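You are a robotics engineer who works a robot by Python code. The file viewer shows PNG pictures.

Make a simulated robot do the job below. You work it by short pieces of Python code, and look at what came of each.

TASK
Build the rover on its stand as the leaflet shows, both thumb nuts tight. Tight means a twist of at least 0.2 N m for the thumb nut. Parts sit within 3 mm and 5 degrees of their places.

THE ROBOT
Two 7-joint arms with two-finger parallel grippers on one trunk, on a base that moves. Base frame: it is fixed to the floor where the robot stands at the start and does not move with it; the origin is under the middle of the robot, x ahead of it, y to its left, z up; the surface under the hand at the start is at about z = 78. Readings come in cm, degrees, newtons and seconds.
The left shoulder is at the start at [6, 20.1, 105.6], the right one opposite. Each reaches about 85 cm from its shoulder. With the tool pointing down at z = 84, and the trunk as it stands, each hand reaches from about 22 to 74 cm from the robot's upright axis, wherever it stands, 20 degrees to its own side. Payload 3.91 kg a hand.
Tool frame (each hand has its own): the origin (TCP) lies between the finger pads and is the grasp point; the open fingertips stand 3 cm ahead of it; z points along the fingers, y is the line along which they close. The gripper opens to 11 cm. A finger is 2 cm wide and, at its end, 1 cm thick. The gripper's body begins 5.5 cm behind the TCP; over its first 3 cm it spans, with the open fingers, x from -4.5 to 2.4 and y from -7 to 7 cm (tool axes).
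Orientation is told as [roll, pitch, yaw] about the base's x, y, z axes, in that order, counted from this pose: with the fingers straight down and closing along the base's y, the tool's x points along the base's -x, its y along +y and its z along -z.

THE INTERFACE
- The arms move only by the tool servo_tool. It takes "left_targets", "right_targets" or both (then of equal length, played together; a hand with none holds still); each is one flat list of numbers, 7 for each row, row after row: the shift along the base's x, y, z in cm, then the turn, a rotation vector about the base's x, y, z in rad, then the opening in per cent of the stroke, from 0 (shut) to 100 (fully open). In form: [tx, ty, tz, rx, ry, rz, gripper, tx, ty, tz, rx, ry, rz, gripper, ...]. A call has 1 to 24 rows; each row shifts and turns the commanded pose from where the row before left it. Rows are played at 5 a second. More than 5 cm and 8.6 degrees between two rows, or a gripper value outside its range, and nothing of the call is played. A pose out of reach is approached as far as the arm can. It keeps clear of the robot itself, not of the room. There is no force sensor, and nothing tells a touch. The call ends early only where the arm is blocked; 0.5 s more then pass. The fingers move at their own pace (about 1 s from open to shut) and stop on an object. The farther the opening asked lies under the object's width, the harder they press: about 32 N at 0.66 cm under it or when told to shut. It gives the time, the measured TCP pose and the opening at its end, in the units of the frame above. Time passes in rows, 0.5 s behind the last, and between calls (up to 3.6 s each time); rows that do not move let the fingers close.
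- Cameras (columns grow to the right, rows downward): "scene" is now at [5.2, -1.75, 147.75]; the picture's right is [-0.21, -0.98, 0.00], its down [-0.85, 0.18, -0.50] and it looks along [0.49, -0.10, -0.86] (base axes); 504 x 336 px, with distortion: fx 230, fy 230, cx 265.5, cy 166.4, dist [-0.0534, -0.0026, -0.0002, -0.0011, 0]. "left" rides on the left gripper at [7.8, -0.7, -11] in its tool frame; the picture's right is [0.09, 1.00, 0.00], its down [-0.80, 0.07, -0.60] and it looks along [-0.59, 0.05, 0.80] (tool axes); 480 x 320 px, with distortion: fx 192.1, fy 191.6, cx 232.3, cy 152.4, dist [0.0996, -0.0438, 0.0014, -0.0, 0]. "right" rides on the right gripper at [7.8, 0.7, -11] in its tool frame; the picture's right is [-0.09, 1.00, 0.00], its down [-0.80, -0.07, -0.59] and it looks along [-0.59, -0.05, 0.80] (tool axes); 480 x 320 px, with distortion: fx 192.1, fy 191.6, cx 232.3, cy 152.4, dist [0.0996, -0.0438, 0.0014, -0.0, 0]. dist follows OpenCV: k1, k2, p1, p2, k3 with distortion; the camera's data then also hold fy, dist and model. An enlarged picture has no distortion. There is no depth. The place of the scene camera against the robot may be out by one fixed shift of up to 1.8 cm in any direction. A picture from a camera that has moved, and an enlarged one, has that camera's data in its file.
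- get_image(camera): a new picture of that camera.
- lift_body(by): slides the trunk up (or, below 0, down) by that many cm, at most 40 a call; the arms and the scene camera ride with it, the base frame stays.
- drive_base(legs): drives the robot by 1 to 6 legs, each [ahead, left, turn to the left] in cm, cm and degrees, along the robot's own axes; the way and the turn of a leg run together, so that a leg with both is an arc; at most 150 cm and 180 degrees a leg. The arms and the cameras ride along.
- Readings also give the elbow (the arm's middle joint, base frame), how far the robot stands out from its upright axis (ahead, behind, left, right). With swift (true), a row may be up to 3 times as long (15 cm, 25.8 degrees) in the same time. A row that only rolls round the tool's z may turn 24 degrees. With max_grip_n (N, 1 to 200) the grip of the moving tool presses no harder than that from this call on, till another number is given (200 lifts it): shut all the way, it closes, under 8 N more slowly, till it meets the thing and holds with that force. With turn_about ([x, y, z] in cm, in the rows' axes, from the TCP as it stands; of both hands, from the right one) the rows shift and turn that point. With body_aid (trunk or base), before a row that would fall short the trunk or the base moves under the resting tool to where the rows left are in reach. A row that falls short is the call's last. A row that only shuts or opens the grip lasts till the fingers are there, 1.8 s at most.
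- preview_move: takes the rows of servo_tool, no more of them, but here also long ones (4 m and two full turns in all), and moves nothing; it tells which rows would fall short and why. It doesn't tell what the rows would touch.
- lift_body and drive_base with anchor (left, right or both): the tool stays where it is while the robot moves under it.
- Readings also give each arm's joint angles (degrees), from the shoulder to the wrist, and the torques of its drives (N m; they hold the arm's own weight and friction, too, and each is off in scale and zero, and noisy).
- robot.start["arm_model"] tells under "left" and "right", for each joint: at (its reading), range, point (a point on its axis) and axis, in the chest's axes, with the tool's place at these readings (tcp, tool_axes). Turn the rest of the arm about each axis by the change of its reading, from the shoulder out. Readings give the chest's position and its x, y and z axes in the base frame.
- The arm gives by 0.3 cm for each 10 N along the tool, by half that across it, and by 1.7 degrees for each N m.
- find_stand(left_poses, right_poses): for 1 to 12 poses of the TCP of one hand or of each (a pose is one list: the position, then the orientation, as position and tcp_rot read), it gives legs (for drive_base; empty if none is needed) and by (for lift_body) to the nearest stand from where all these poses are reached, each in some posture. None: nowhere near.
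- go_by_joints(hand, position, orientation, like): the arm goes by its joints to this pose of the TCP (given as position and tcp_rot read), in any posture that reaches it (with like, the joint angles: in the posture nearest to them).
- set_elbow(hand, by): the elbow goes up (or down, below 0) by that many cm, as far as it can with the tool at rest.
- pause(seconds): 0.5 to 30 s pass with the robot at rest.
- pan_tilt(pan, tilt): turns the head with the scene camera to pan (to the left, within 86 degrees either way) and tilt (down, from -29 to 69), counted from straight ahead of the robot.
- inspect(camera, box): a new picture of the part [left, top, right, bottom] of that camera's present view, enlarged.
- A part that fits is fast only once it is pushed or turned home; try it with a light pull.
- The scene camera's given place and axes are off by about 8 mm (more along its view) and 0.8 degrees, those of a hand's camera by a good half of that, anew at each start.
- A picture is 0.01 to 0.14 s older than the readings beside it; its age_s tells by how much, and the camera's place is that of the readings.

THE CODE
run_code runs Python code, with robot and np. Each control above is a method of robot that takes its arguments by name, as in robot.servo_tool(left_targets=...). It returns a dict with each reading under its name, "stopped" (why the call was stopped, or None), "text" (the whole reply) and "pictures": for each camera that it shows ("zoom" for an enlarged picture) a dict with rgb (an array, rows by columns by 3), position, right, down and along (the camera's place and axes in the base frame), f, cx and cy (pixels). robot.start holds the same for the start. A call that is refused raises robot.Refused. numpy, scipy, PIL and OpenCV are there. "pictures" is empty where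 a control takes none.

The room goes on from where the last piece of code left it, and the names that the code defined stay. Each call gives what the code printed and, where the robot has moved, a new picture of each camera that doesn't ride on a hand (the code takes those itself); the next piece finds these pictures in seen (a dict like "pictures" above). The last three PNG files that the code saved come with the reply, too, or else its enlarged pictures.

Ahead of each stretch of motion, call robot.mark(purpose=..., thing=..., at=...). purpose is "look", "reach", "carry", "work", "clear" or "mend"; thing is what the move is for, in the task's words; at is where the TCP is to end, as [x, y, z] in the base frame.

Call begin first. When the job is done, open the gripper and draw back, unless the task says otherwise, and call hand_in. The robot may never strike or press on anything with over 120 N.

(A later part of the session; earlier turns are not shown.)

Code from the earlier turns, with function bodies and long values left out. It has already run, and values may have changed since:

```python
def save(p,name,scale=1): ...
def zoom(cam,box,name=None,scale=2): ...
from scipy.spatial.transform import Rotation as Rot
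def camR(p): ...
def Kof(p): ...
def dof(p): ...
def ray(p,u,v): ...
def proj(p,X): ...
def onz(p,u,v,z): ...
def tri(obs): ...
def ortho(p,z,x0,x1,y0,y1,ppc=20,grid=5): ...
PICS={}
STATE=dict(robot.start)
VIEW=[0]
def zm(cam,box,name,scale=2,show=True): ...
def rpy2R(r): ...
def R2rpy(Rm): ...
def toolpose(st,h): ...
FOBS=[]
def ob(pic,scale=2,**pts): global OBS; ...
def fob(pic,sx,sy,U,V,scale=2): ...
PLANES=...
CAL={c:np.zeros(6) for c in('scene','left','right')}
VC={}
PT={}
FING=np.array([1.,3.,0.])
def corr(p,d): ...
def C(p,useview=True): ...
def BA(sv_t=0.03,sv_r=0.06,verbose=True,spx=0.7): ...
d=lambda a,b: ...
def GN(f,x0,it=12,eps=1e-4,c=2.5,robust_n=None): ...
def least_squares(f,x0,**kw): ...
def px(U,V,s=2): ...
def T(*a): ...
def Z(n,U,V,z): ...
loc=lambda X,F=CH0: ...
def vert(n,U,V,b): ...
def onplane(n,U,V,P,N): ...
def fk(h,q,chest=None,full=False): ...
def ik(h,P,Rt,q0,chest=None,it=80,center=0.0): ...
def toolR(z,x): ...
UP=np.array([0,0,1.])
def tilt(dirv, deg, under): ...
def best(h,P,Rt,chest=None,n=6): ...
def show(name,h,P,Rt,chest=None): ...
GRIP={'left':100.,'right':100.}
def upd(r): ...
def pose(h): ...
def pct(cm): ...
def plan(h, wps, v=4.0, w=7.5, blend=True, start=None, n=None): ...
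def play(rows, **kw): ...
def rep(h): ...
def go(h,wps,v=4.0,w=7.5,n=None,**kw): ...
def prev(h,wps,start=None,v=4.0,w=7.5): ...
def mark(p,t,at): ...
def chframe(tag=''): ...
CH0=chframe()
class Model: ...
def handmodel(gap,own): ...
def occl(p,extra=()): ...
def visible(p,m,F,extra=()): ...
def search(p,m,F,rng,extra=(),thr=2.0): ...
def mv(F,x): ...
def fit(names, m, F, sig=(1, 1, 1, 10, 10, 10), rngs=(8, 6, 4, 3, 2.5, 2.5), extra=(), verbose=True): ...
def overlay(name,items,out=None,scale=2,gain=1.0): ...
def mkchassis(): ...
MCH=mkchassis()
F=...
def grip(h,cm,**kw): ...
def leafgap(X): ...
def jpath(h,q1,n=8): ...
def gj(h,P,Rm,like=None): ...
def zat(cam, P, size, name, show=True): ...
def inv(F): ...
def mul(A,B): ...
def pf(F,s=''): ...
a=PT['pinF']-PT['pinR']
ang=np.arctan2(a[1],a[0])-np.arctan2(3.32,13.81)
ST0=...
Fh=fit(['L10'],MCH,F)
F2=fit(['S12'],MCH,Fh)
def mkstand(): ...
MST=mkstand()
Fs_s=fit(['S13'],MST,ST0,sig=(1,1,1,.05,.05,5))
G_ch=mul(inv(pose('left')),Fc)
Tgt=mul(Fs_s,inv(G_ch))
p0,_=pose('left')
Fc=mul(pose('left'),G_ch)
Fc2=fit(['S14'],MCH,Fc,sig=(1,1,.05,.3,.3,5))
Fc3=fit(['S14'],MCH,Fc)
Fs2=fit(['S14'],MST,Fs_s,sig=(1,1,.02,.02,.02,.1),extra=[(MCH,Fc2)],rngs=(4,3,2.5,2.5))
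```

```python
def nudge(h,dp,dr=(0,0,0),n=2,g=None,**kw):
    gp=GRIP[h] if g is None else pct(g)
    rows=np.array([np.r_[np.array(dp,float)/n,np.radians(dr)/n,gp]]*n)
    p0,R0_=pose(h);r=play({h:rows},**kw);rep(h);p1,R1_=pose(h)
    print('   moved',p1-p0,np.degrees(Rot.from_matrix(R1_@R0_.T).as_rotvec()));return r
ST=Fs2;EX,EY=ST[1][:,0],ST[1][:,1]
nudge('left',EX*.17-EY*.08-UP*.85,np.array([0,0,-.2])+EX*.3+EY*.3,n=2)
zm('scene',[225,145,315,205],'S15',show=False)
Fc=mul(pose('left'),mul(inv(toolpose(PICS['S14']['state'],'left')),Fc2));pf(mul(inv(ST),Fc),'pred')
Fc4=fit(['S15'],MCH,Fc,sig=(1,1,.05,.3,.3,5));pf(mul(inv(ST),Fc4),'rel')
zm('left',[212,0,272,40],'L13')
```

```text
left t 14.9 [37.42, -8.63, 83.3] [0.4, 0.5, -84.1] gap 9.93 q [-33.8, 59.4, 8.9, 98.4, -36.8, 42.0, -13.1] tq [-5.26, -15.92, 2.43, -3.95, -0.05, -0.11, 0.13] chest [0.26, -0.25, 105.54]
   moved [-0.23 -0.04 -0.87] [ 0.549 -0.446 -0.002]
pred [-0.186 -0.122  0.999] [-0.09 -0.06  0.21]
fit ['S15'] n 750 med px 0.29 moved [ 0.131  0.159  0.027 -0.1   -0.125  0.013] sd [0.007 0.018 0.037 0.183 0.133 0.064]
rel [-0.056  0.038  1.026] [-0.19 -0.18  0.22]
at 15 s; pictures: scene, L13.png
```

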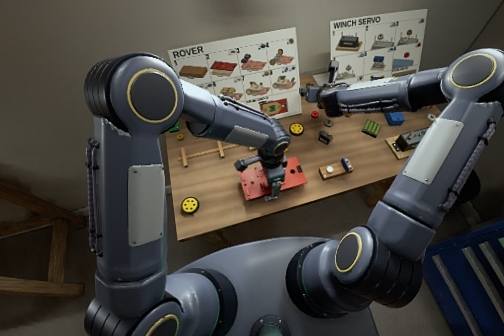

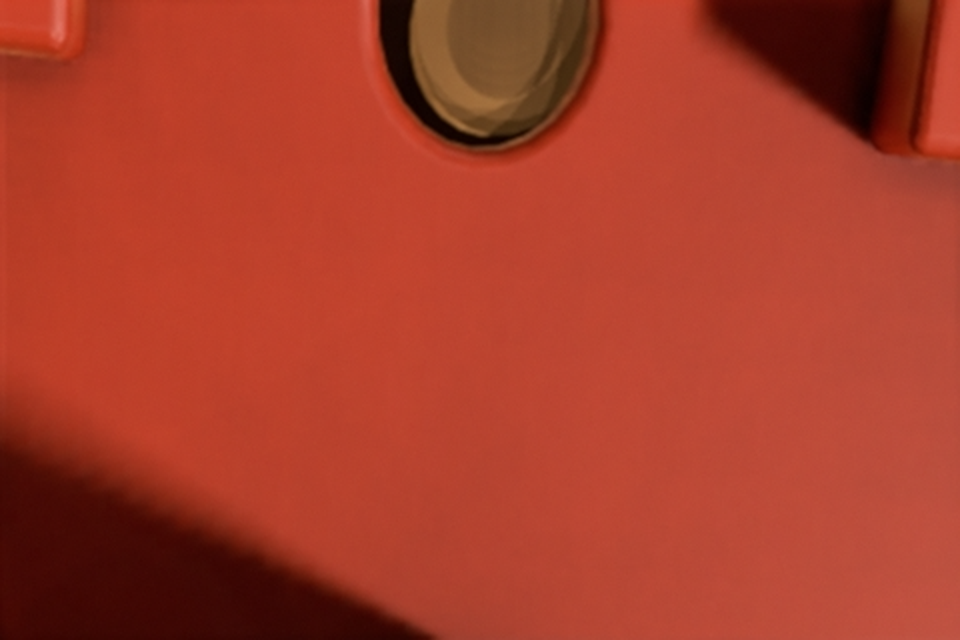

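```python
nudge('left',EX*.05-UP*1.08,[0,0,-.25],n=4)
zm('scene',[225,145,315,205],'S16',show=False)
Fc5=fit(['S16'],MCH,ST,sig=(1,1,.3,2,2,5));pf(mul(inv(ST),Fc5),'rel')
overlay('S16',[(MCH,Fc5)])
zm('left',[120,0,375,170],'L14')
Fl=fit(['L14'],MCH,mul(pose('left'),G_ch));pf(mul(inv(pose('left')),Fl),'in tool')
```

```text
left t 16.1 [37.45, -8.85, 82.48] [0.4, 0.4, -84.6] gap 9.93 q [-33.9, 60.8, 8.4, 98.1, -37.4, 41.0, -13.1] tq [-4.44, -15.36, 1.93, -3.66, -0.07, -0.09, 0.0] chest [0.26, -0.26, 105.55]
   moved [ 0.03 -0.22 -0.82] [-0.1  -0.01 -0.5 ]
fit ['S16'] n 754 med px 0.28 moved [ 0.026 -0.036  0.132 -0.423  0.035 -0.184] sd [0.01  0.027 0.059 0.226 0.179 0.077]
rel [ 0.026 -0.036  0.132] [-0.42  0.03 -0.18]
fit ['L14'] n 574 med px 0.35 moved [-0.014  0.038 -0.067 -0.308 -0.078 -0.05 ] sd [0.005 0.005 0.014 0.097 0.152 0.046]
in tool [-0.954  0.155  1.795] [ 179.59    0.28 -179.88]
at 16 s; pictures: scene, S16.png, L14.png
```

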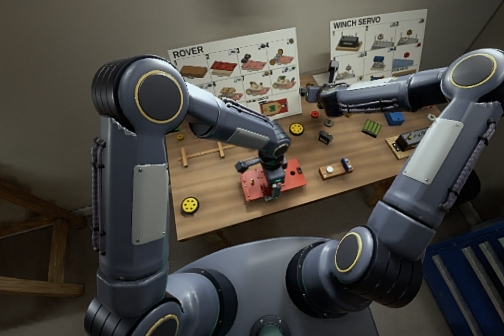

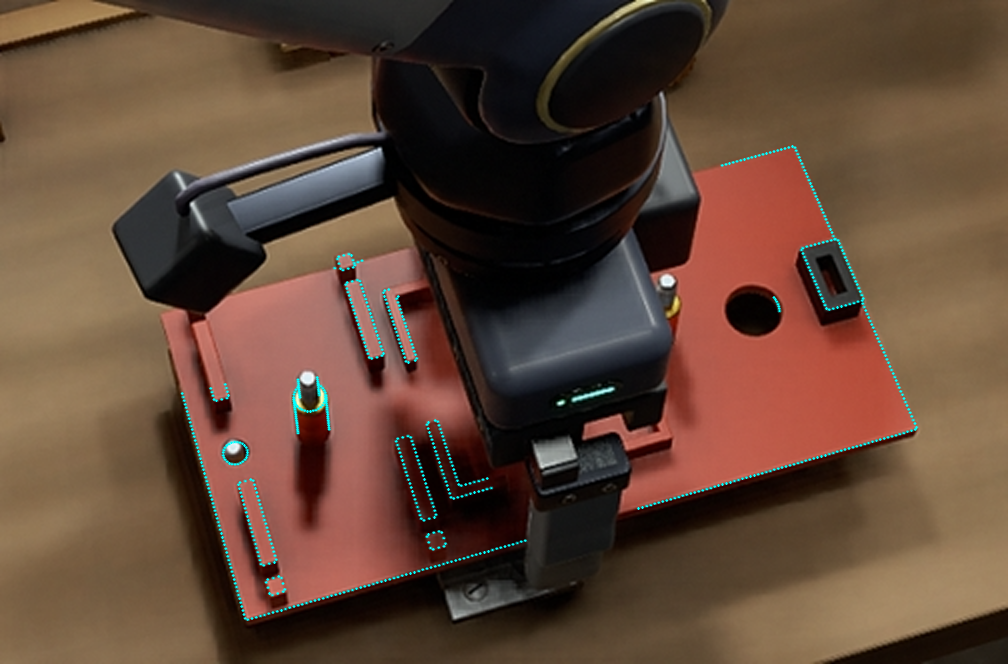

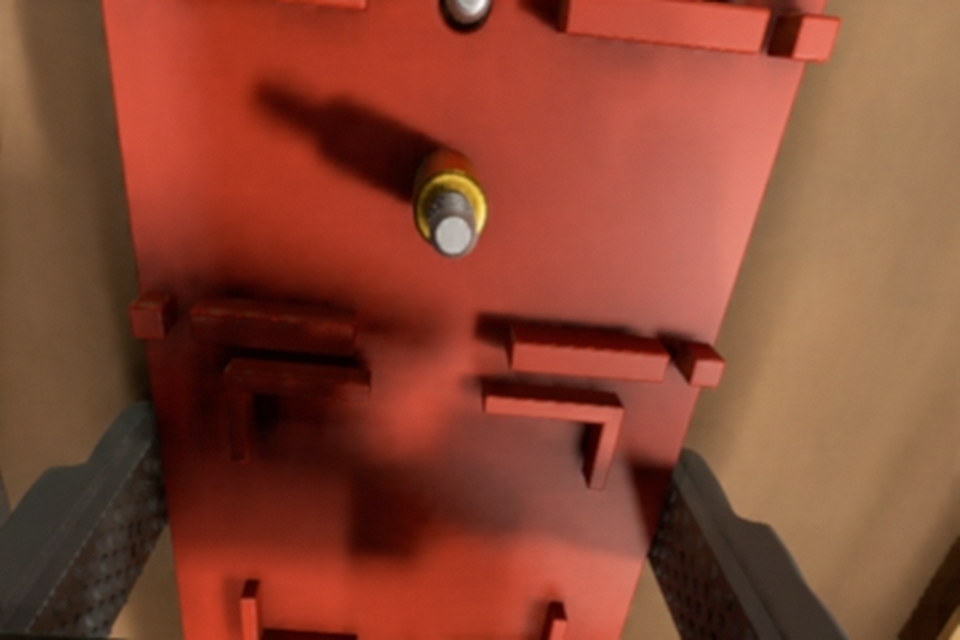

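```python
nudge('left',-UP*.25,n=1)
zm('scene',[225,145,315,205],'S17',show=False)
Fc6=fit(['S17'],MCH,Fc5,sig=(1,1,.3,2,2,5));pf(mul(inv(ST),Fc6),'rel')
```

```text
left t 16.5 [37.51, -8.88, 82.33] [0.2, 0.2, -84.6] gap 9.93 q [-33.5, 60.9, 8.6, 98.1, -37.4, 40.7, -13.3] tq [-4.72, -13.59, 2.62, -3.46, 0.05, -0.34, -0.01] chest [0.24, -0.24, 105.56]
   moved [ 0.06 -0.03 -0.15] [-0.218  0.18   0.001]
fit ['S17'] n 757 med px 0.29 moved [-0.021  0.013 -0.048  0.001 -0.182 -0.09 ] sd [0.01  0.027 0.058 0.227 0.179 0.078]
rel [ 0.006 -0.024  0.084] [-0.42 -0.15 -0.27]
at 17 s; pictures: scene, 079_zoom.png
```

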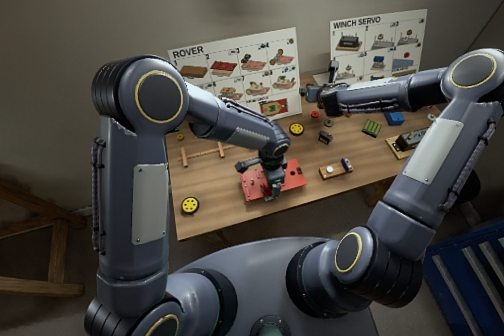

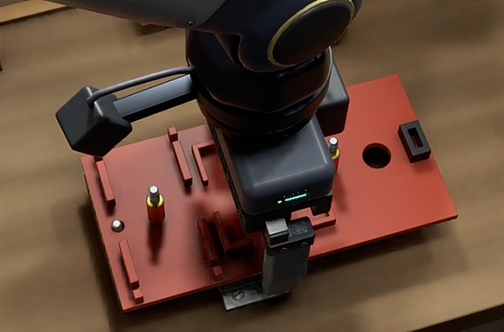

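```python
O=Fc6[0].copy()
W2=np.array([35.0,17.3,78.4])
for az in(180,225,250,275):
    dv=np.array([np.cos(np.radians(az)),np.sin(np.radians(az)),0]);Rw=tilt(dv,55,False)
    show('w2 az%d'%az,'left',W2-Rw[:,2]*3+[0,0,.6],Rw)
show('near wheel','left',O-7.7*EX-8*EY+UP-tilt(EY,35,True)[:,2]*3,tilt(EY,35,True))
show('near wheel','right',O-7.7*EX-8*EY+UP-tilt(EY,35,True)[:,2]*3,tilt(EY,35,True))
zm('scene',[172,188,212,222],'S18')
```

```text
w2 az180 left [37.5 17.3 80.7] [ 0. 55. -0.]
     [ -5.  68. -12.  79.  -4.  88.   8.] elbow [ 37.  22. 118.]
w2 az225 left [36.7 19.  80.7] [-0. 55. 45.]
     [   7.   60.  -18.   90. -158.  -77. -164.] elbow [ 35.  29. 120.]
     [  6.  60. -20.  90.  23.  77.  15.] elbow [ 35.  28. 121.]
     [32. 60. 19. 90. -6. 74. 40.] elbow [ 31.  40. 116.]
w2 az250 left [35.8 19.6 80.7] [-0. 55. 70.]
     [  24.   52.   -6.  102. -153.  -62. -156.] elbow [ 30.  37. 122.]
     [ 33.  52.   7. 102.  17.  58.  33.] elbow [ 28.  41. 120.]
     [ 13.  54. -20. 102.  38.  67.  15.] elbow [ 33.  33. 122.]
w2 az275 left [34.8 19.7 80.7] [ 0. 55. 95.]
     [  46.   47.   12.  116. -146.  -41. -153.] elbow [ 23.  45. 121.]
     [ 27.  47. -12. 116.  53.  52.  11.] elbow [ 28.  38. 123.]
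     [ 63.  53.  33. 116.   7.  35.  51.] elbow [ 18.  50. 116.]
near wheel left [27.4 -2.9 84.1] [ -0. -35.   6.]
     [-65.  58.   0. 133.  84. -42. -16.] elbow [ 18.   2. 131.]
     [-95.  65. -30. 133.  92. -12. -13.] elbow [  3.  -4. 130.]
     [-53.  59.  12. 132. -98.  52. 162.] elbow [ 23.   4. 130.]
     [-105.   71.  -40.  133.    6.    1.   76.] elbow [ -2.  -5. 126.]
     [-106.   72.  -41.  133.   60.    2.   23.] elbow [ -3.  -6. 126.]
near wheel right [27.4 -2.9 84.1] [ -0. -35.   6.]
     [ -23.   63.   30.  145. -120.   73.  156.] elbow [ 34. -15. 124.]
     [-72.  57. -16. 145.  47. -35.   9.] elbow [ 15.  -1. 132.]
     [-113.   85.  -53.  145.  139.   30.  -63.] elbow [ -7.   8. 119.]
at 17 s; pictures: S18.png
```

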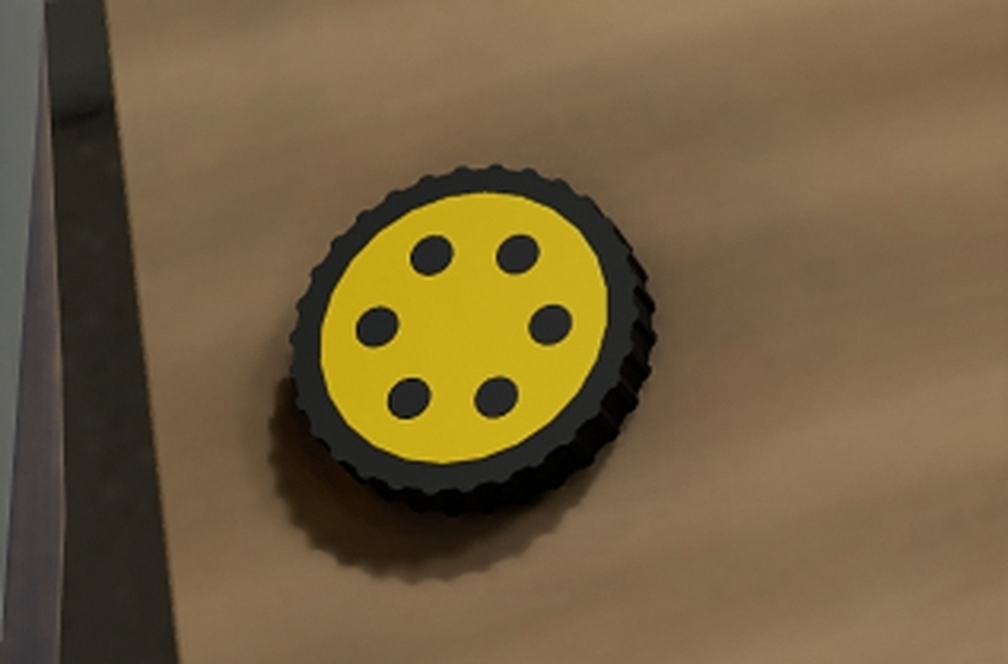

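```python
EST={h:toolpose(STATE,h) for h in('left','right')}
def pose(h): return EST[h][0].copy(),EST[h][1].copy()
def blend(h,K):
    p,Rm=EST[h];pm,Rr=toolpose(STATE,h)
    EST[h]=(p+K*(pm-p),Rot.from_rotvec(K*Rot.from_matrix(Rr@Rm.T).as_rotvec()).as_matrix()@Rm)
def play(rows,K=None,**kw):
    N=max(len(v) for v in rows.values())
    rows={h:np.vstack([v]+[np.r_[np.zeros(6),v[-1,6]][None]]*(N-len(v))) for h,v in rows.items()}
    k=int(np.ceil(N/24));cuts=np.linspace(0,N,k+1).round().astype(int)
    for a,b in zip(cuts[:-1],cuts[1:]):
        r=upd(robot.servo_tool(**{h+'_targets':[float(x) for x in v[a:b].ravel()] for h,v in rows.items()},**kw))
        for h in('left','right'):
            if h in rows:
                v=rows[h];GRIP[h]=float(v[b-1,6]);p,Rm=EST[h]
                for row in v[a:b]: p=p+row[:3];Rm=Rot.from_rotvec(row[3:6]).as_matrix()@Rm
                EST[h]=(p,Rm);L=np.linalg.norm(v[a:b,:3],axis=1).sum()
                dev=np.linalg.norm(toolpose(STATE,h)[0]-p)
                if dev>.5: print('!! deviation',h,toolpose(STATE,h)[0]-p)
                blend(h,1.0 if r.get('stopped') else (K if K is not None else (.6 if L>10 else .3)))
        if r.get('stopped'): break
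    return r
def gj(h,P,Rm,like=None):
    kw=dict(hand=h,position=[float(x) for x in P],orientation=[float(x) for x in R2rpy(Rm)])
    if like is not None: kw['like']=[float(x) for x in like]
    r=upd(robot.go_by_joints(**kw));EST[h]=toolpose(STATE,h);rep(h);return r
def fixpic(p,cam):
    p=dict(p);p['cam']=cam;p['view']=VIEW[0];st={k:v for k,v in STATE.items() if k not in('pictures','arm_model','text')}
    if cam!='scene':
        rel=mul(inv(toolpose(STATE,cam)),(np.array(p['position'],float),camR(p)));p['rel']=rel
        F=mul(EST[cam],MOUNT[cam]);p['position']=F[0];p['right'],p['down'],p['along']=F[1].T
    for h in('left','right'): st[h+'_position']=EST[h][0].copy();st[h+'_tcp_rot']=R2rpy(EST[h][1])
    p['state']=st;return p
MOUNT={}
for h,ns in(('left',['L1']),('right',['R1'])):
    rels=[mul(inv(toolpose(p['state'],h)),(np.array(p['position'],float),camR(p))) for n,p in PICS.items() if p['cam']==h]
    print(h,np.std([r[0] for r in rels],0));MOUNT[h]=mul(inv(toolpose(PICS[ns[0]]['state'],h)),(np.array(PICS[ns[0]]['position'],float),camR(PICS[ns[0]])));pf(MOUNT[h])
def zm(cam,box,name,scale=2,show=True):
    r=robot.inspect(camera=cam,box=[int(round(b)) for b in box]);p=fixpic(r['pictures']['zoom'],cam);PICS[name]=p
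    if show: save(p,name+'.png',scale)
    return p
def zat(cam,P,size,name,show=True):
    base=fixpic(robot.get_image(camera=cam)['pictures'][cam],cam)
    q=C(base);uv=proj(q,P)[0];dep=(np.array(P)-q['position'])@q['along']
    hw=max(size*base['f']/dep,25);hh=hw/1.5;H,W=base['rgb'].shape[:2]
    box=[max(0,uv[0]-hw),max(0,uv[1]-hh),min(W,uv[0]+hw),min(H,uv[1]+hh)]
    return zm(cam,box,name,show=show)
def go(h,wps,v=4.0,w=7.5,n=None,**kw):
    r=play({h:plan(h,wps,v,w,n=n)},**kw);rep(h)
    p,Rm=toolpose(STATE,h);tp=np.array(wps[-1][0],float);Rs=[x[1] for x in wps if len(x)>1 and x[1] is not None]
    print('   err',tp-p,np.degrees(Rot.from_matrix(Rs[-1]@Rm.T).as_rotvec()) if Rs else '')
    return r
def az(a): return np.array([np.cos(np.radians(a)),np.sin(np.radians(a)),0])
p0,Rl=pose('left');Pw=np.array([36,20.5,88.5]);Rw=tilt(az(262),62,False)
wps=[(p0+[0,0,7],None),(p0+[0,6,10],rpy2R([0,0,-45])),([37,10,93],rpy2R([0,22,20])),(Pw,Rw,8.5)]
prev('left',wps)
mark('clear','chassis',p0+[0,0,7])
grip('left',11)
go('left',wps,w=8.2)
zat('left',O-4*EX,9,'L15');zm('scene',[225,145,315,205],'S19')
```

```text
left [0.083 0.08  0.101]
 [  7.819  -0.79  -10.976] [-36.53   0.08  84.88]
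right [0.063 0.074 0.088]
 [  7.82   0.55 -10.83] [-36.45  -0.    95.03]
every row is in reach
left t 17.3 [37.64, -8.72, 82.15] [0.1, 0.1, -84.6] gap 11.03 q [-33.4, 61.1, 8.6, 98.0, -37.4, 40.7, -13.4] tq [-4.95, -15.56, 1.99, -3.55, -0.01, -0.03, 0.11] chest [0.26, -0.26, 105.54]
left t 23.6 [36.03, 20.76, 88.18] [0.4, 62.2, 82.6] gap 8.52 q [24.0, 40.8, -9.9, 108.3, 38.2, 69.9, 24.2] tq [-4.71, -13.78, 1.42, -1.9, 0.36, 0.91, 0.04] chest [0.27, -0.04, 105.57]
   err [-0.03 -0.26  0.32] [ 0.173 -0.212 -0.246]
at 24 s; pictures: scene, L15.png, S19.png
```

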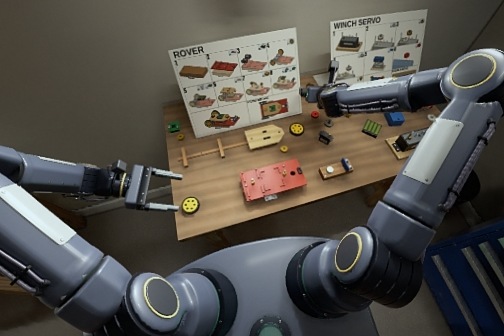

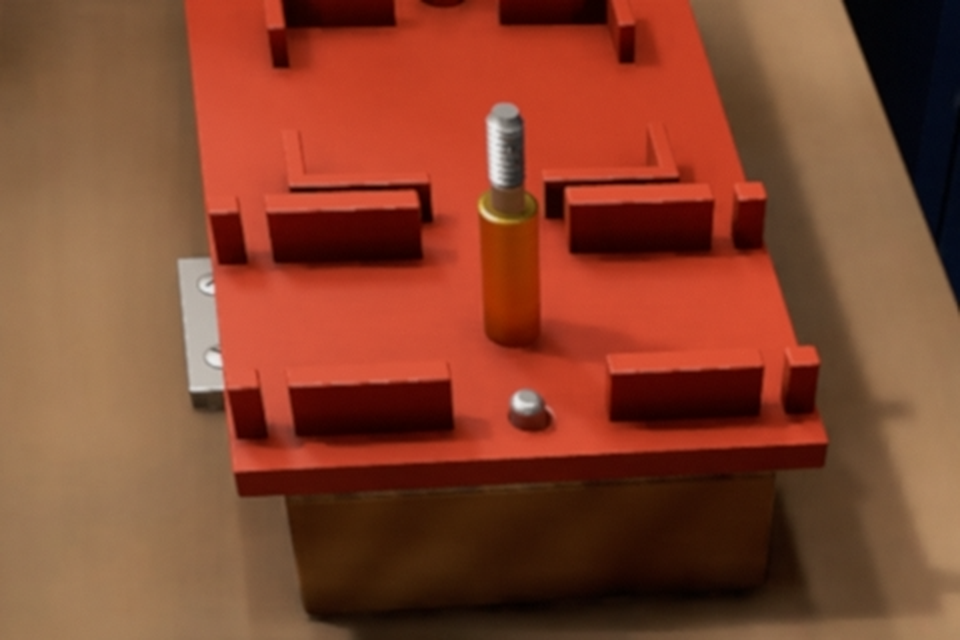

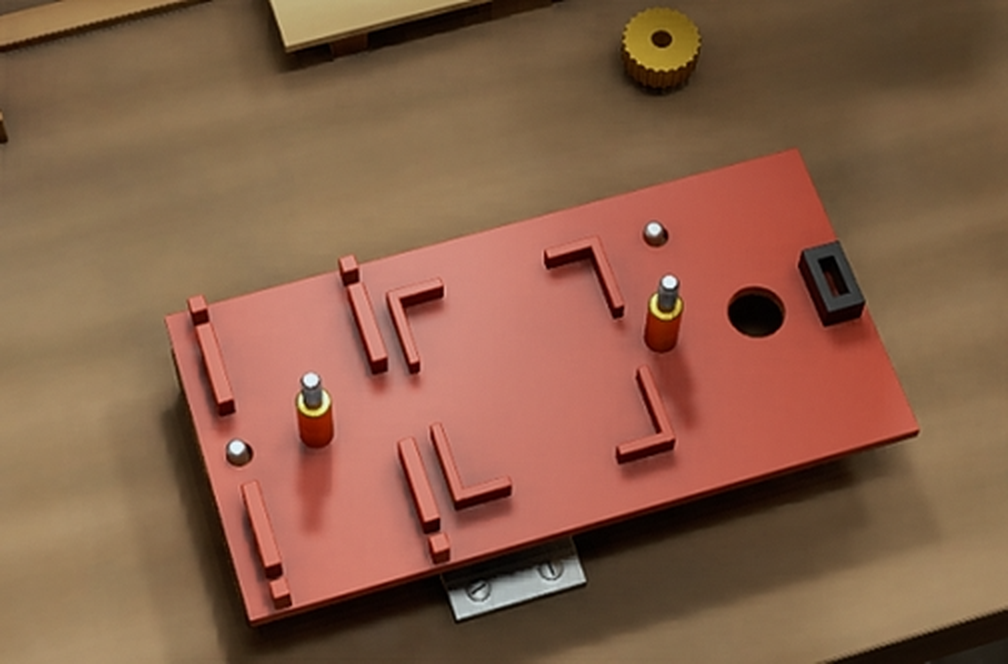

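```python
for n,p in PICS.items():
    if p['cam']!='scene' and 'rel' not in p and n in('L1','L4','L7','L10','L11','L13','L14','R1','R7'):
        rel=mul(inv(toolpose(p['state'],p['cam'])),(np.array(p['position'],float),camR(p)));pf(rel,n+' rel');print('     ',p['position'],Rot.from_matrix(camR(p)).as_euler('xyz',degrees=True),p['state'][p['cam']+'_position'],fk(p['cam'],p['state'][p['cam']+'_joint angles'],p['state']['chest position'])[0])
pf(PICS['L15']['rel'])
x=robot.get_image(camera='right');p=x['pictures']['right'];print(p['position'],Rot.from_matrix(camR(p)).as_euler('xyz',degrees=True),STATE['right_position'],x['text'])
for n in['S1','S12','S14','S15','S16','S17','S19']:print(n,PICS[n]['position'],Rot.from_matrix(camR(PICS[n])).as_euler('xyz',degrees=True),PICS[n]['state']['chest position'])
```

```text
L1 rel [  7.819  -0.79  -10.976] [-36.53   0.08  84.88]
      [ 41.91   8.86 114.11] [143.572  -0.091  95.123] [49.71, 9.65, 103.12] [ 49.541   9.861 103.174]
R1 rel [  7.82   0.55 -10.83] [-36.45  -0.    95.03]
      [ 30.73 -21.83 119.64] [143.548   0.001  84.973] [38.55, -22.38, 108.81] [ 38.312 -22.283 108.871]
L4 rel [  7.733  -0.744 -10.806] [-36.57  -0.13  84.81]
      [52.33 20.23 98.26] [143.238   0.246  10.492] [53.77, 12.56, 87.48] [53.625 12.631 87.357]
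L7 rel [  7.598  -0.651 -11.019] [-36.43  -0.14  84.93]
      [52.28 19.94 92.38] [143.649  -0.068  10.47 ] [53.68, 12.46, 81.35] [53.628 12.604 81.418]
R7 rel [  7.966   0.721 -10.628] [-36.51  -0.16  95.03]
      [ 58.61 -31.35 103.5 ] [-161.698    4.095 -104.431] [62.78, -31.5, 90.87] [ 62.699 -31.465  91.09 ]
L10 rel [  7.617  -0.671 -10.945] [-36.45  -0.13  84.96]
      [52.27 19.9  92.35] [143.738   0.012  10.437] [53.67, 12.42, 81.38] [53.59  12.365 81.499]
L11 rel [  7.735  -0.839 -11.149] [-36.44  -0.1   85.05]
      [36.04 -0.98 95.32] [143.568   0.197  10.846] [37.65, -8.59, 84.17] [37.497 -8.663 84.348]
L13 rel [  7.697  -0.605 -11.038] [-36.7   -0.05  85.  ]
      [35.96 -1.14 94.4 ] [143.764  -0.397  10.901] [37.42, -8.63, 83.3] [37.389 -8.825 83.499]
L14 rel [  7.792  -0.581 -10.9  ] [-36.38   0.    85.04]
      [36.07 -1.23 93.43] [143.98   -0.436  10.358] [37.45, -8.85, 82.48] [37.387 -8.903 82.522]
 [  7.896  -0.735 -10.888] [-36.39   0.14  85.02]
[ 58.62 -31.3  103.52] [-161.687    4.067 -104.45 ] [62.88, -31.38, 90.88] taken
S1 [  5.2   -1.75 147.75] [-149.873   -0.    -102.04 ] [0.21, 0.05, 105.57]
S12 [  5.32  -1.77 147.69] [-149.919   -0.001 -102.041] [0.24, -0.07, 105.52]
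S14 [  5.28  -1.86 147.69] [-149.911    0.034 -102.041] [0.26, -0.25, 105.55]
S15 [  5.29  -1.86 147.69] [-149.915    0.039 -102.039] [0.26, -0.25, 105.54]
S16 [  5.28  -1.87 147.69] [-149.913    0.039 -102.04 ] [0.26, -0.26, 105.55]
S17 [  5.26  -1.84 147.71] [-149.899    0.031 -102.04 ] [0.24, -0.24, 105.56]
S19 [  5.26  -1.69 147.76] [-149.89    -0.03  -102.041] [0.27, -0.04, 105.57]
at 24 s; pictures: none, as the robot has not moved
```

```python
MOUNT={'left':(np.array([7.8,-.68,-11.]),Rot.from_euler('xyz',[-36.47,0,85],degrees=True).as_matrix()),'right':(np.array([7.8,.68,-11.]),Rot.from_euler('xyz',[-36.47,0,95],degrees=True).as_matrix())}
def camtool(p,cam): return mul((np.array(p['position'],float),camR(p)),inv(MOUNT[cam]))
def sync():
    for h in('left','right'): EST[h]=camtool(robot.get_image(camera=h)['pictures'][h],h)
def blend(h,K): EST[h]=camtool(robot.get_image(camera=h)['pictures'][h],h)
def fixpic(p,cam):
    p=dict(p);p['cam']=cam;p['view']=VIEW[0];st={k:v for k,v in STATE.items() if k not in('pictures','arm_model','text')}
    if cam!='scene': EST[cam]=camtool(p,cam)
    for h in('left','right'): st[h+'_position']=EST[h][0].copy();st[h+'_tcp_rot']=R2rpy(EST[h][1])
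    p['state']=st;return p
def gj(h,P,Rm,like=None):
    kw=dict(hand=h,position=[float(x) for x in P],orientation=[float(x) for x in R2rpy(Rm)])
    if like is not None: kw['like']=[float(x) for x in like]
    r=upd(robot.go_by_joints(**kw));sync();rep(h);return r
def rep(h):
    p,Rm=EST[h];print(h,'t',STATE['t'],p.round(2),R2rpy(Rm).round(2),'gap',STATE[h+'_finger_gap'],'q',STATE[h+'_joint angles'],'tq',STATE[h+'_joint torques'],'chest',STATE['chest position'])
def go(h,wps,v=4.0,w=7.5,n=None,**kw):
    r=play({h:plan(h,wps,v,w,n=n)},**kw);rep(h)
    p,Rm=pose(h);tp=np.array(wps[-1][0],float);Rs=[x[1] for x in wps if len(x)>1 and x[1] is not None]
    print('   err',tp-p,np.degrees(Rot.from_matrix(Rs[-1]@Rm.T).as_rotvec()) if Rs else '')
    return r
del PICS['L15']
for n,p in PICS.items():
    if p['cam']!='scene':
        F=camtool(p,p['cam']);p['state']=dict(p['state']);p['state'][p['cam']+'_position']=F[0];p['state'][p['cam']+'_tcp_rot']=R2rpy(F[1])
sync()
zat('left',O-4*EX,9,'L15',show=False);zat('left',O+4*EX,9,'L16',show=False)
PCH=dict(hx=-9.0,hr=.36,fx=4.81,fy=3.32,cx=6.8,cr=.79,r0=-9.2,r1=-8.77,r2=-4.58,r3=-4.15,ya=1.33,yb=3.94,yc=4.38,yd=4.85,rh=.95,b0=-3.57,b1=-3.25,b2=-1.85,b3=3.0,b4=2.68,b5=1.33,ba=1.0,bb=3.16,bc=3.47,bh=.7,p0=-6.67,p1=3.8,pr=.45,ph=2.2,sr=.27,s0=8.6,s1=9.75,sy=1.08,sh=1.0,t0=8.93,t1=9.42,ty=.65,th=.45)
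def mkchassis(d=None):
    d=d or PCH;g=type('o',(),d);m=Model();m.box([-10,-5,-g.th],[10,5,0])
    for c,r in[((g.hx,0),g.hr),((g.fx,g.fy),g.hr),((g.cx,0),g.cr)]: m.circ([*c,0],r,n=24)
    for sg in(1,-1):
        for x0,x1 in[(g.r0,g.r1),(g.r2,g.r3)]:
            m.box([x0,sg*g.ya,0],[x1,sg*g.yb,g.rh],'nobottom');m.box([x0,sg*g.yc,0],[x1,sg*g.yd,g.rh],'nobottom')
        for xo,xi,xe in[(g.b0,g.b1,g.b2),(g.b3,g.b4,g.b5)]:
            m.box([xo,sg*g.ba,0],[xi,sg*g.bc,g.bh],None);m.box([xo,sg*g.bb,0],[xe,sg*g.bc,g.bh],None)
            pl=[(xo,g.ba),(xo,g.bc),(xe,g.bc),(xe,g.bb),(xi,g.bb),(xi,g.ba),(xo,g.ba)]
            for a,b in zip(pl[:-1],pl[1:]): m.seg([a[0],sg*a[1],g.bh],[b[0],sg*b[1],g.bh])
    for x in(g.p0,g.p1):
        m.cyl([x,0,0],g.pr,0,g.ph,ends=());m.circ([x,0,g.ph],g.pr,n=24);m.cyl([x,0,0],g.sr,2.6,3.4,ends=());m.cyls.append((np.array([x,0,0.]),g.sr,2.2,3.55,2))
    m.box([g.s0,-g.sy,0],[g.s1,g.sy,g.sh],'nobottom')
    pl=[(g.t0,-g.ty),(g.t0,g.ty),(g.t1,g.ty),(g.t1,-g.ty),(g.t0,-g.ty)]
    for a,b in zip(pl[:-1],pl[1:]): m.seg([*a,g.sh],[*b,g.sh])
    return m
from scipy.spatial import cKDTree
def joint(data,objs,models,rngs=(5,3.5,2.5,2.5),calib=True,sv=(.015,.02),verbose=True,pts=True):
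    # data: (pic,obj); objs: name->[model name,frame,sig]; models: name->[builder,params,free sd dict]
    cams=['scene','left','right'];on=list(objs);views=sorted({(PICS[n]['cam'],PICS[n]['view']) for n,_ in data})
    mp=[(mn,k) for mn,(b,d,fr) in models.items() for k in fr]
    mp0=np.array([models[a][1][k] for a,k in mp]);mps=np.array([models[a][2][k] for a,k in mp])
    F0={o:objs[o][1] for o in on};io=21;iv=io+6*len(on);im=iv+6*len(views)
    x=np.concatenate([CAL[c] for c in cams]+[FING,np.zeros(6*len(on))]+[VC.get(v,np.zeros(6)) for v in views]+[mp0]);xs=x.copy()
    for rg in rngs:
        ms={mn:b(d) for mn,(b,d,fr) in models.items()};dm={}
        for mn,k in mp: d=dict(models[mn][1]);d[k]+=1e-5;dm[mn,k]=models[mn][0](d)
        S=[];xm=x[im:].copy()
        for n,o in data:
            p=PICS[n];mn=objs[o][0];F=objs[o][1];ex=[(ms[objs[o2][0]],objs[o2][1]) for n2,o2 in data if n2==n and o2!=o]
            P,uv,nn,w=search(p,ms[mn],F,rg,ex)
            if len(P)==0: continue
            ol=F[1].T@(C(p)['position']-F[0]);PA,_=ms[mn].samples(ol);ii=cKDTree(PA).query(P)[1];D={}
            for j,(a,k) in enumerate(mp):
                if a==mn:
                    PB=dm[a,k].samples(ol)[0]
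                    if len(PB)==len(PA): D[j]=(PB[ii]-PA[ii])/1e-5
            S.append((p,on.index(o),P,uv,nn,np.sqrt(w)/2.0,list(D),np.array(list(D.values()))))
        N=sum(len(s[2]) for s in S)
        def f(x):
            res=[];Fs=[mv(F0[o],x[io+6*i:io+6*i+6]) for i,o in enumerate(on)]
            for p,oi,P,uv,nn,w,js,D in S:
                ci=cams.index(p['cam']);vi=views.index((p['cam'],p['view']));q=corr(p,x[6*ci:6*ci+6]+x[iv+6*vi:iv+6*vi+6])
                PP=P+np.tensordot((x[im:]-xm)[js],D,1) if js else P
                res.append(((proj(q,Fs[oi][0]+PP@Fs[oi][1].T)-uv)*nn).sum(1)*w)
            if calib:
                for pn,sx,sy,u,v in FOBS:
                    p=PICS[pn];ci=cams.index(p['cam']);q=corr(p,x[6*ci:6*ci+6]);t,Rm=toolpose(p['state'],p['cam'])
                    res.append((proj(q,t+Rm@np.array([sx*x[18],sy*(p['state'][p['cam']+'_finger_gap']/2+x[20]),x[19]]))[0]-[u,v])/1.0)
                res+=[(x[18:21]-[1,3,0])/[.1,.08,.05],x[0:6]/[1.,1,1.2,.6,.6,.6],x[6:12]/[.25,.25,.4,.35,.35,.35],x[12:18]/[.25,.25,.4,.35,.35,.35]]
            else: res.append((x[:21]-xs[:21])/1e-3)
            for i,o in enumerate(on): res.append(x[io+6*i:io+6*i+6]/np.array(objs[o][2],float))
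            res.append((x[iv:im].reshape(-1,6)/([sv[0]]*3+[sv[1]]*3)).ravel());res.append((x[im:]-mp0)/mps)
            return np.concatenate(res)
        s=GN(f,x,it=2,c=.4,robust_n=N);x=s.x
        if calib:
            for i,c in enumerate(cams): CAL[c]=x[6*i:6*i+6].copy()
            FING[:]=x[18:21]
        for i,v in enumerate(views): VC[v]=x[iv+6*i:iv+6*i+6].copy()
        for i,o in enumerate(on): objs[o][1]=mv(F0[o],x[io+6*i:io+6*i+6])
        for j,(a,k) in enumerate(mp): models[a][1][k]=float(x[im+j])
    if verbose:
        r=f(x);k=0
        for p,oi,P,uv,nn,w,js,D in S: print('  ',p['cam'],p['view'],on[oi],len(P),'med px %.2f'%np.median(np.abs(r[k:k+len(P)]/w)),VC[p['cam'],p['view']]);k+=len(P)
        if calib: print(CAL,FING,'fing res',r[N:N+2*len(FOBS)])
        for o in on: pf(objs[o][1],o)
        for mn in models: print(mn,{k:round(models[mn][1][k],3) for k in models[mn][2]})
PST=dict(x0=-10,x1=5.53,y=4.15,z0=-2.6,z1=-.4,px0=-4.23,px1=-.24,py=5.79,pz=-2.37,pr=.28,pz1=.48,fx=4.81,fy=3.32)
def mkstand(d=None):
    g=type('o',(),d or PST);m=Model();m.box([g.x0,-g.y,g.z0],[g.x1,g.y,g.z1],'nobottom')
    for c in[(-9,0),(g.fx,g.fy)]: m.cyl([*c,0],g.pr,-.4,.25,ends=());m.circ([*c,g.pz1],.16)
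    for sg in(1,-1): m.box([g.px0,sg*g.y,g.z0],[g.px1,sg*g.py,g.pz],'top')
    return m
lev=lambda F:(F[0].copy(),Rot.from_euler('z',Rot.from_matrix(F[1]).as_euler('xyz')[2]).as_matrix())
VC.clear();MCH=mkchassis()
OBJ={'ch0':['ch',lev(fit(['L1','S1','R2'],MCH,CH0)),(1,1,1,.03,.03,5)],'ch1':['ch',lev(fit(['S19'],MCH,Fc6)),(1,1,1,.03,.03,5)],'st':['st',lev(ST),(1,1,1,.03,.03,5)]}
pf(fit(['L15','L16'],MCH,OBJ['ch1'][1],rngs=(14,10,6,4,3)),'left view')
MOD={'ch':[mkchassis,PCH,{k:.1 for k in PCH}],'st':[mkstand,PST,{k:.1 for k in PST if k not in('z1','z0')}]}
DATA=[(n,'ch0') for n in['L1','L3','R2','S1','S6','L5','L6','L8','L9']]+[(n,'ch1') for n in['S19','L15','L16']]+[(n,'st') for n in['S2','R1','S13']]
import time;t=time.time()
joint(DATA,OBJ,MOD,rngs=(9,6,4,3,2.5));print(time.time()-t)
MCH=mkchassis();overlay('L15',[(MCH,OBJ['ch1'][1])]);overlay('L8',[(MCH,OBJ['ch0'][1])],gain=1.5)
```

```text
fit ['L1', 'S1', 'R2'] n 4941 med px 0.37 moved [-0.037  0.062 -0.062 -0.165 -0.136  0.042] sd [0.002 0.003 0.005 0.05  0.036 0.022]
fit ['S19'] n 1729 med px 0.26 moved [ 0.032  0.022 -0.128  0.002 -0.336  0.001] sd [0.005 0.016 0.033 0.124 0.112 0.047]
fit ['L15', 'L16'] n 2117 med px 0.89 moved [ 0.096 -0.279  0.04  -0.842  1.65   0.209] sd [0.015 0.003 0.008 0.048 0.04  0.024]
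left view [37.539 -9.795 80.571] [ -0.84   1.65 -84.49]
   left 0 ch0 1883 med px 0.30 [ 0.025 -0.028 -0.008  0.031  0.012  0.027]
   left 0 ch0 1230 med px 0.35 [ 0.025 -0.028 -0.008  0.031  0.012  0.027]
   right 0 ch0 1588 med px 0.25 [ 0.004 -0.007 -0.008  0.004  0.003  0.   ]
   scene 0 ch0 1884 med px 0.15 [ 0.003 -0.003  0.01  -0.003  0.011 -0.006]
   scene 0 ch0 1470 med px 0.19 [ 0.003 -0.003  0.01  -0.003  0.011 -0.006]
   left 1 ch0 945 med px 0.47 [ 0.031 -0.013 -0.037  0.017  0.023  0.002]
   left 1 ch0 514 med px 0.40 [ 0.031 -0.013 -0.037  0.017  0.023  0.002]
   left 2 ch0 527 med px 0.49 [-0.004  0.04   0.04  -0.023  0.011 -0.016]
   left 2 ch0 442 med px 0.48 [-0.004  0.04   0.04  -0.023  0.011 -0.016]
   scene 11 ch1 1866 med px 0.31 [-0.008  0.006 -0.01  -0.004 -0.022  0.008]
   left 11 ch1 1184 med px 0.55 [-0.01  -0.006  0.008 -0.021 -0.022 -0.006]
   left 11 ch1 1137 med px 0.65 [-0.01  -0.006  0.008 -0.021 -0.022 -0.006]
   scene 0 st 635 med px 0.18 [ 0.003 -0.003  0.01  -0.003  0.011 -0.006]
   right 0 st 641 med px 0.23 [ 0.004 -0.007 -0.008  0.004  0.003  0.   ]
   scene 4 st 635 med px 0.19 [ 0.004 -0.003  0.     0.006  0.01  -0.003]
{'scene': array([-1.165, -0.081,  0.723, -0.798, -0.236, -0.383]), 'left': array([ 0.201,  0.199, -0.255,  0.099,  0.15 , -0.213]), 'right': array([-0.154, -0.357, -0.626,  0.075,  0.132,  0.081])} [0.958 3.132 0.099] fing res [-1.199  0.875 -1.25   0.628 -1.116 -0.786 -0.341 -0.074  0.201 -0.011  0.57   0.249 -0.601  0.35  -0.641  0.047]
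ch0 [53.719 11.523 79.662] [ -0.     0.   -84.53]
ch1 [37.57  -9.585 80.667] [ -0.07  -0.05 -84.63]
st [37.698 -9.591 80.352] [ -0.     0.01 -84.45]
ch {'hx': -9.0, 'hr': 0.36, 'fx': 4.81, 'fy': 3.32, 'cx': 6.8, 'cr': 0.79, 'r0': -9.217, 'r1': -8.74, 'r2': -4.609, 'r3': -4.138, 'ya': 1.318, 'yb': 3.902, 'yc': 4.356, 'yd': 4.878, 'rh': 0.939, 'b0': -3.588, 'b1': -3.275, 'b2': -1.891, 'b3': 2.7, 'b4': 2.697, 'b5': 1.364, 'ba': 0.995, 'bb': 3.189, 'bc': 3.48, 'bh': 0.648, 'p0': -6.698, 'p1': 3.809, 'pr': 0.479, 'ph': 2.083, 'sr': 0.297, 's0': 8.537, 's1': 9.707, 'sy': 1.07, 'sh': 0.975, 't0': 8.892, 't1': 9.368, 'ty': 0.636, 'th': 0.002}
st {'x0': -9.981, 'x1': 5.583, 'y': 4.184, 'px0': -4.184, 'px1': -0.224, 'py': 5.794, 'pz': -2.382, 'pr': 0.297, 'pz1': 0.532, 'fx': 4.83, 'fy': 3.28}
21.080107927322388
at 24 s; pictures: L15.png, L8.png
```

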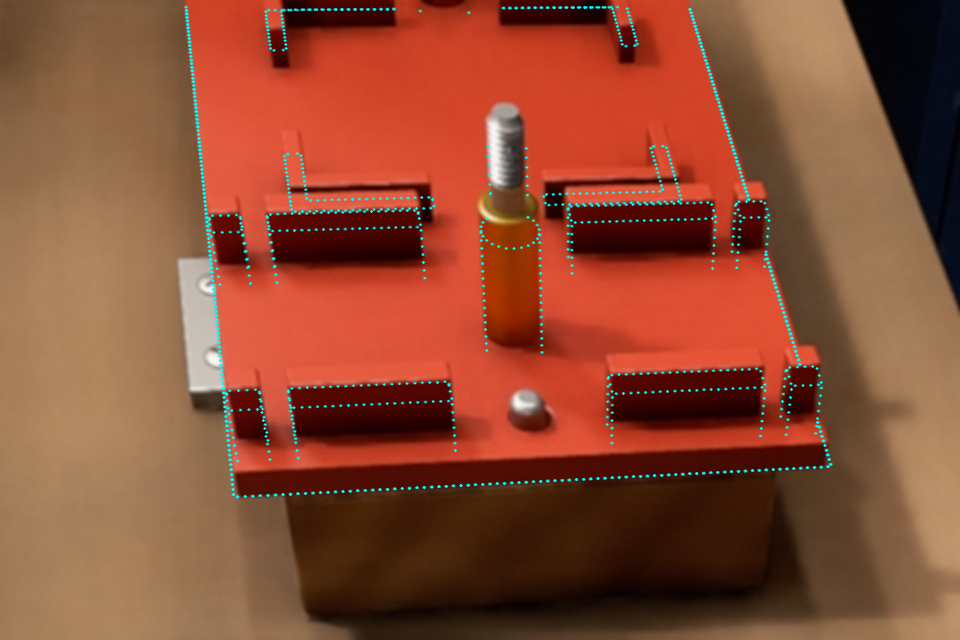

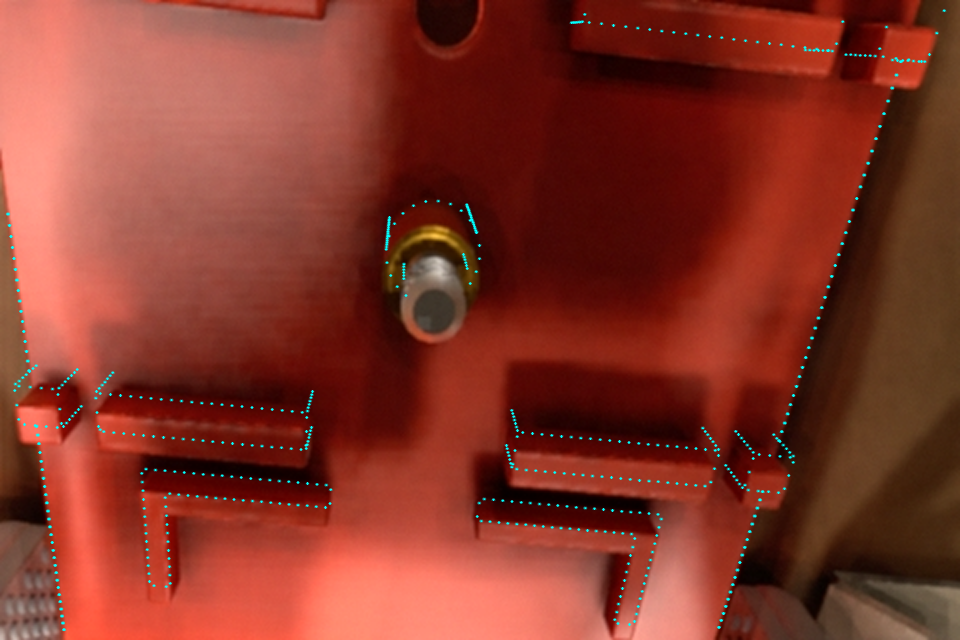

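```python
PCH.update(dict(hx=-9.0,hr=.36,fx=4.81,fy=3.32,cx=6.8,cr=.79,r0=-9.2,r1=-8.77,r2=-4.58,r3=-4.15,ya=1.33,yb=3.94,yc=4.38,yd=4.85,rh=.95,b0=-3.57,b1=-3.25,b2=-1.85,b3=3.0,b4=2.68,b5=1.33,ba=1.0,bb=3.16,bc=3.47,bh=.7,p0=-6.67,p1=3.8,pr=.47,ph=2.2,sr=.29,s0=8.55,s1=9.72,sy=1.07,sh=1.0,t0=8.9,t1=9.38,ty=.64,th=.42))
MCH=mkchassis()
save(PICS['L16'],'L16.png',2)
zat('right',[72.5,-33.4,80],7,'R9');zat('right',[55,-50,79],9,'R10')
```

```text
at 24 s; pictures: L16.png, R9.png, R10.png
```

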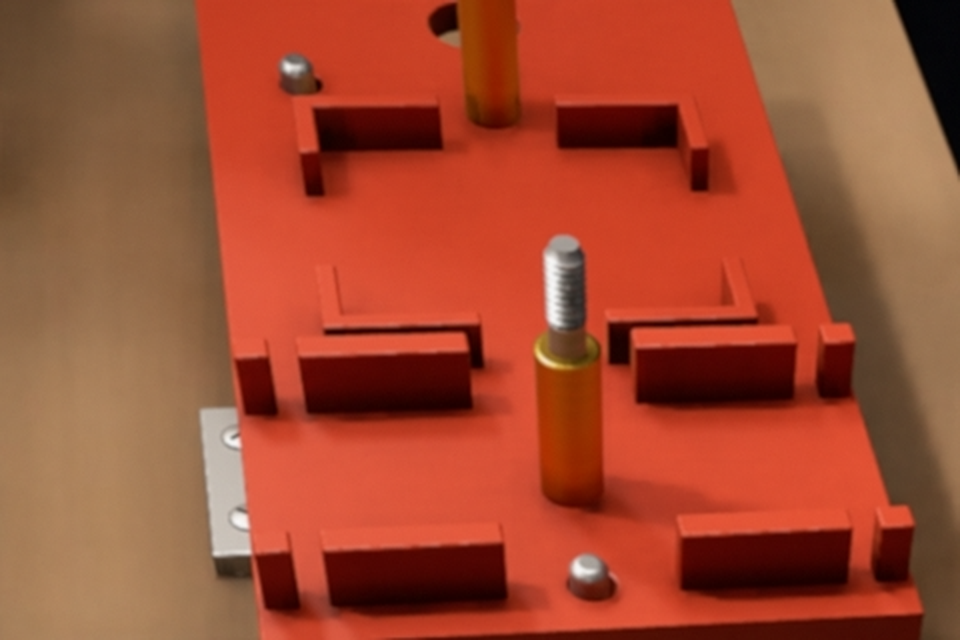

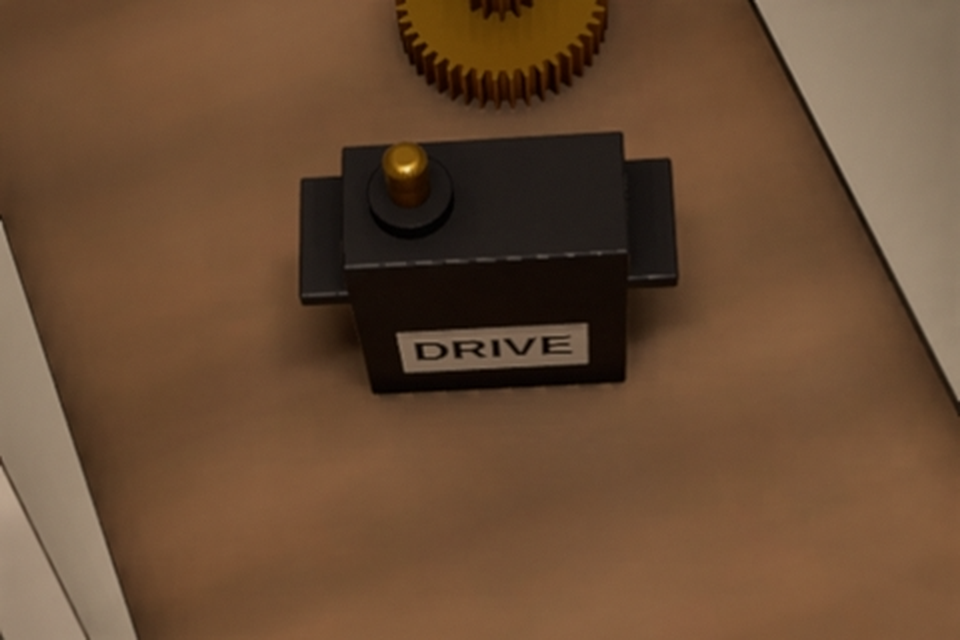

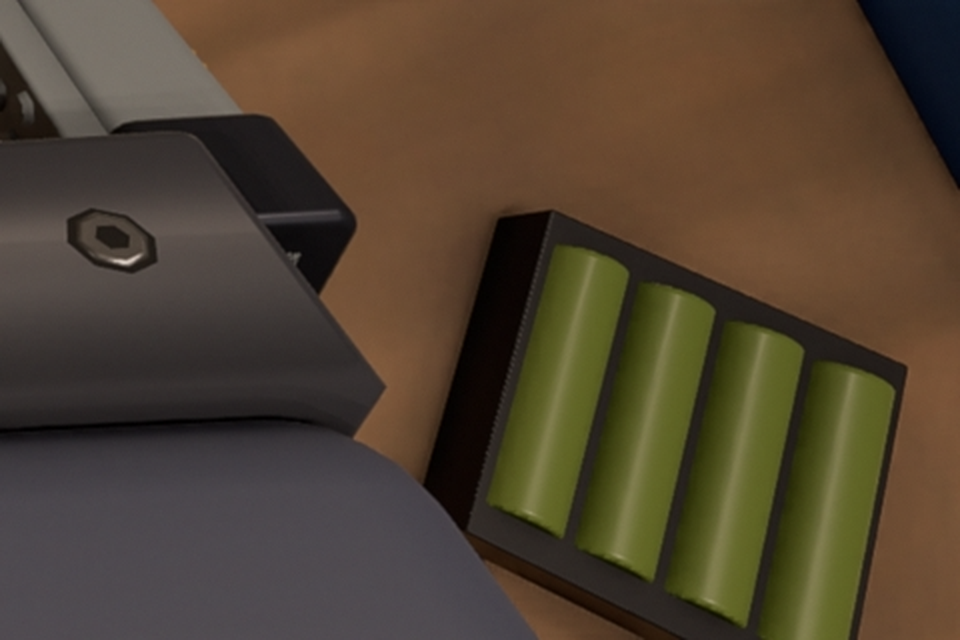

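```python
ob('S19',c1_RL=(165,316),c1_RR=(250,621),c1_sR=(310,380),pinR=(236,446),pinF=(653,229),nutB=(661,39),pl_nR=(458,621),pl_nF=(586,583),c1_bkRR=(455,492),c1_bkRL=(386,293),c1_bkFR=(672,436),c1_bkFL=(596,237),dk_RR=(286,49))
ob('L15',c1_RL=(233,471),c1_RR=(828,441),c1_sR=(505,110),pinR=(527,396),pl_fR=(190,391),pl_fF=(178,259),c1_bkRL=(290,188),c1_bkRR=(679,177))
ob('L16',c1_bkFL=(292,96),c1_bkFR=(693,96),pinF=(295,60),pinR=(589,562),c1_sR=(564,244),c1_bkRL=(326,329),c1_bkRR=(758,318),pl_fF=(200,409),pl_fR=(214,556))
ob('R10',bt_a=(553,211),bt_b=(907,366),bt_d=(467,527))
ob('R8',horn=(562,578),lf1=(284,563),lg0=(917,314));ob('S5',horn=(168,161),lg0=(341,73));ob('R3',horn=(770,426),lf1=(898,440),lg0=(600,490));ob('R4',lf1=(68,493))
ob('L7',ch_hR=(480,77),ch_RL=(724,44),nutA=(829,193));ob('L8',bkRR=(143,491),bkRL=(657,534),fr_in_f=(308,467),fr_out_f=(98,451),ch_sR=(434,311))
PLANES+=[['c1_RL','c1_RR'],['c1_bkRR','c1_bkRL','c1_bkFR','c1_bkFL'],['lf0','lf1','lg0']]
VC.clear();nm=BA(sv_t=.02,sv_r=.03,verbose=2)
for k in['ch_FL','ch_RR','ch_sR','c1_RL','c1_RR','c1_sR','c1_bkRR','pinR','pinF','st_RR','pl_nR','bt_a','bt_b','bt_d','horn','lf0','nutA','nutB','w1a','cast']:print(k,PT[k])
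print(d('ch_FL','ch_FR'),d('ch_FL','ch_RL'),d('c1_RL','c1_RR'),d('bt_a','bt_b'),d('bt_a','bt_d'))
```

```text
scene [-1.121 -0.473  0.441 -0.923 -0.184 -0.537] sd [0.107 0.146 0.102 0.109 0.074 0.067]
left [ 0.196  0.33  -0.46   0.084  0.127 -0.303] sd [0.032 0.041 0.083 0.078 0.074 0.066]
right [-0.102 -0.199 -0.979 -0.073 -0.055 -0.109] sd [0.036 0.05  0.08  0.082 0.058 0.062]
fing [0.963 2.883 0.113] rms 0.712206497610135
big [('R4', 'dk_MR', (np.float64(0.0), np.float64(1.8))), ('S5', 'bt_d', (np.float64(0.8), np.float64(-2.2))), ('S19', 'c1_bkRR', (np.float64(-0.2), np.float64(4.1))), ('R3', 'fing', (np.float64(2.2), np.float64(-2.1))), ('R3', 'fing', (np.float64(2.3), np.float64(-2.1)))]
('left', 0) [-0.011 -0.013 -0.002  0.022 -0.014 -0.014]
('left', 1) [ 0.023  0.053  0.017 -0.031  0.017  0.003]
('left', 2) [-0.003 -0.052 -0.019  0.025 -0.001  0.012]
('left', 11) [ 0.    -0.     0.006 -0.007  0.003 -0.002]
('right', 0) [ 0.002  0.01  -0.017 -0.007  0.006 -0.005]
('right', 4) [ 0.003  0.007  0.002 -0.008  0.002 -0.002]
('right', 11) [-0.01   0.002  0.005  0.002 -0.012  0.005]
('scene', 0) [-0.001 -0.003  0.004  0.    -0.    -0.002]
('scene', 11) [ 0.     0.003 -0.004 -0.002 -0.     0.001]
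ch_FL [59.642  1.959 79.93 ]
ch_RR [47.814 20.886 79.919]
ch_sR [53.068 18.077 83.446]
c1_RL [41.65   0.641 80.921]
c1_RR [31.722 -0.317 80.936]
c1_sR [37.005 -3.088 84.444]
c1_bkRR [33.86  -6.54  81.615]
pinR [36.825 -0.793 81.308]
pinF [ 41.452 -14.192  81.312]
st_RR [32.63  -0.239 80.353]
pl_nR [31.538 -6.136 78.373]
bt_a [ 56.204 -51.855  79.2  ]
bt_b [ 52.305 -56.084  79.202]
bt_d [ 51.703 -47.673  79.19 ]
horn [ 63.048 -32.462  79.042]
lf0 [60.643 14.236 78.593]
nutA [61.88  19.747 79.542]
nutB [ 49.175 -16.448  79.552]
w1a [ 58.621 -23.139  79.268]
cast [ 37.017 -28.888  81.4  ]
9.958071720854742 19.983998855547792 9.97359523021942 5.7526086736251445 6.143273321192875
at 24 s; pictures: none, as the robot has not moved
```

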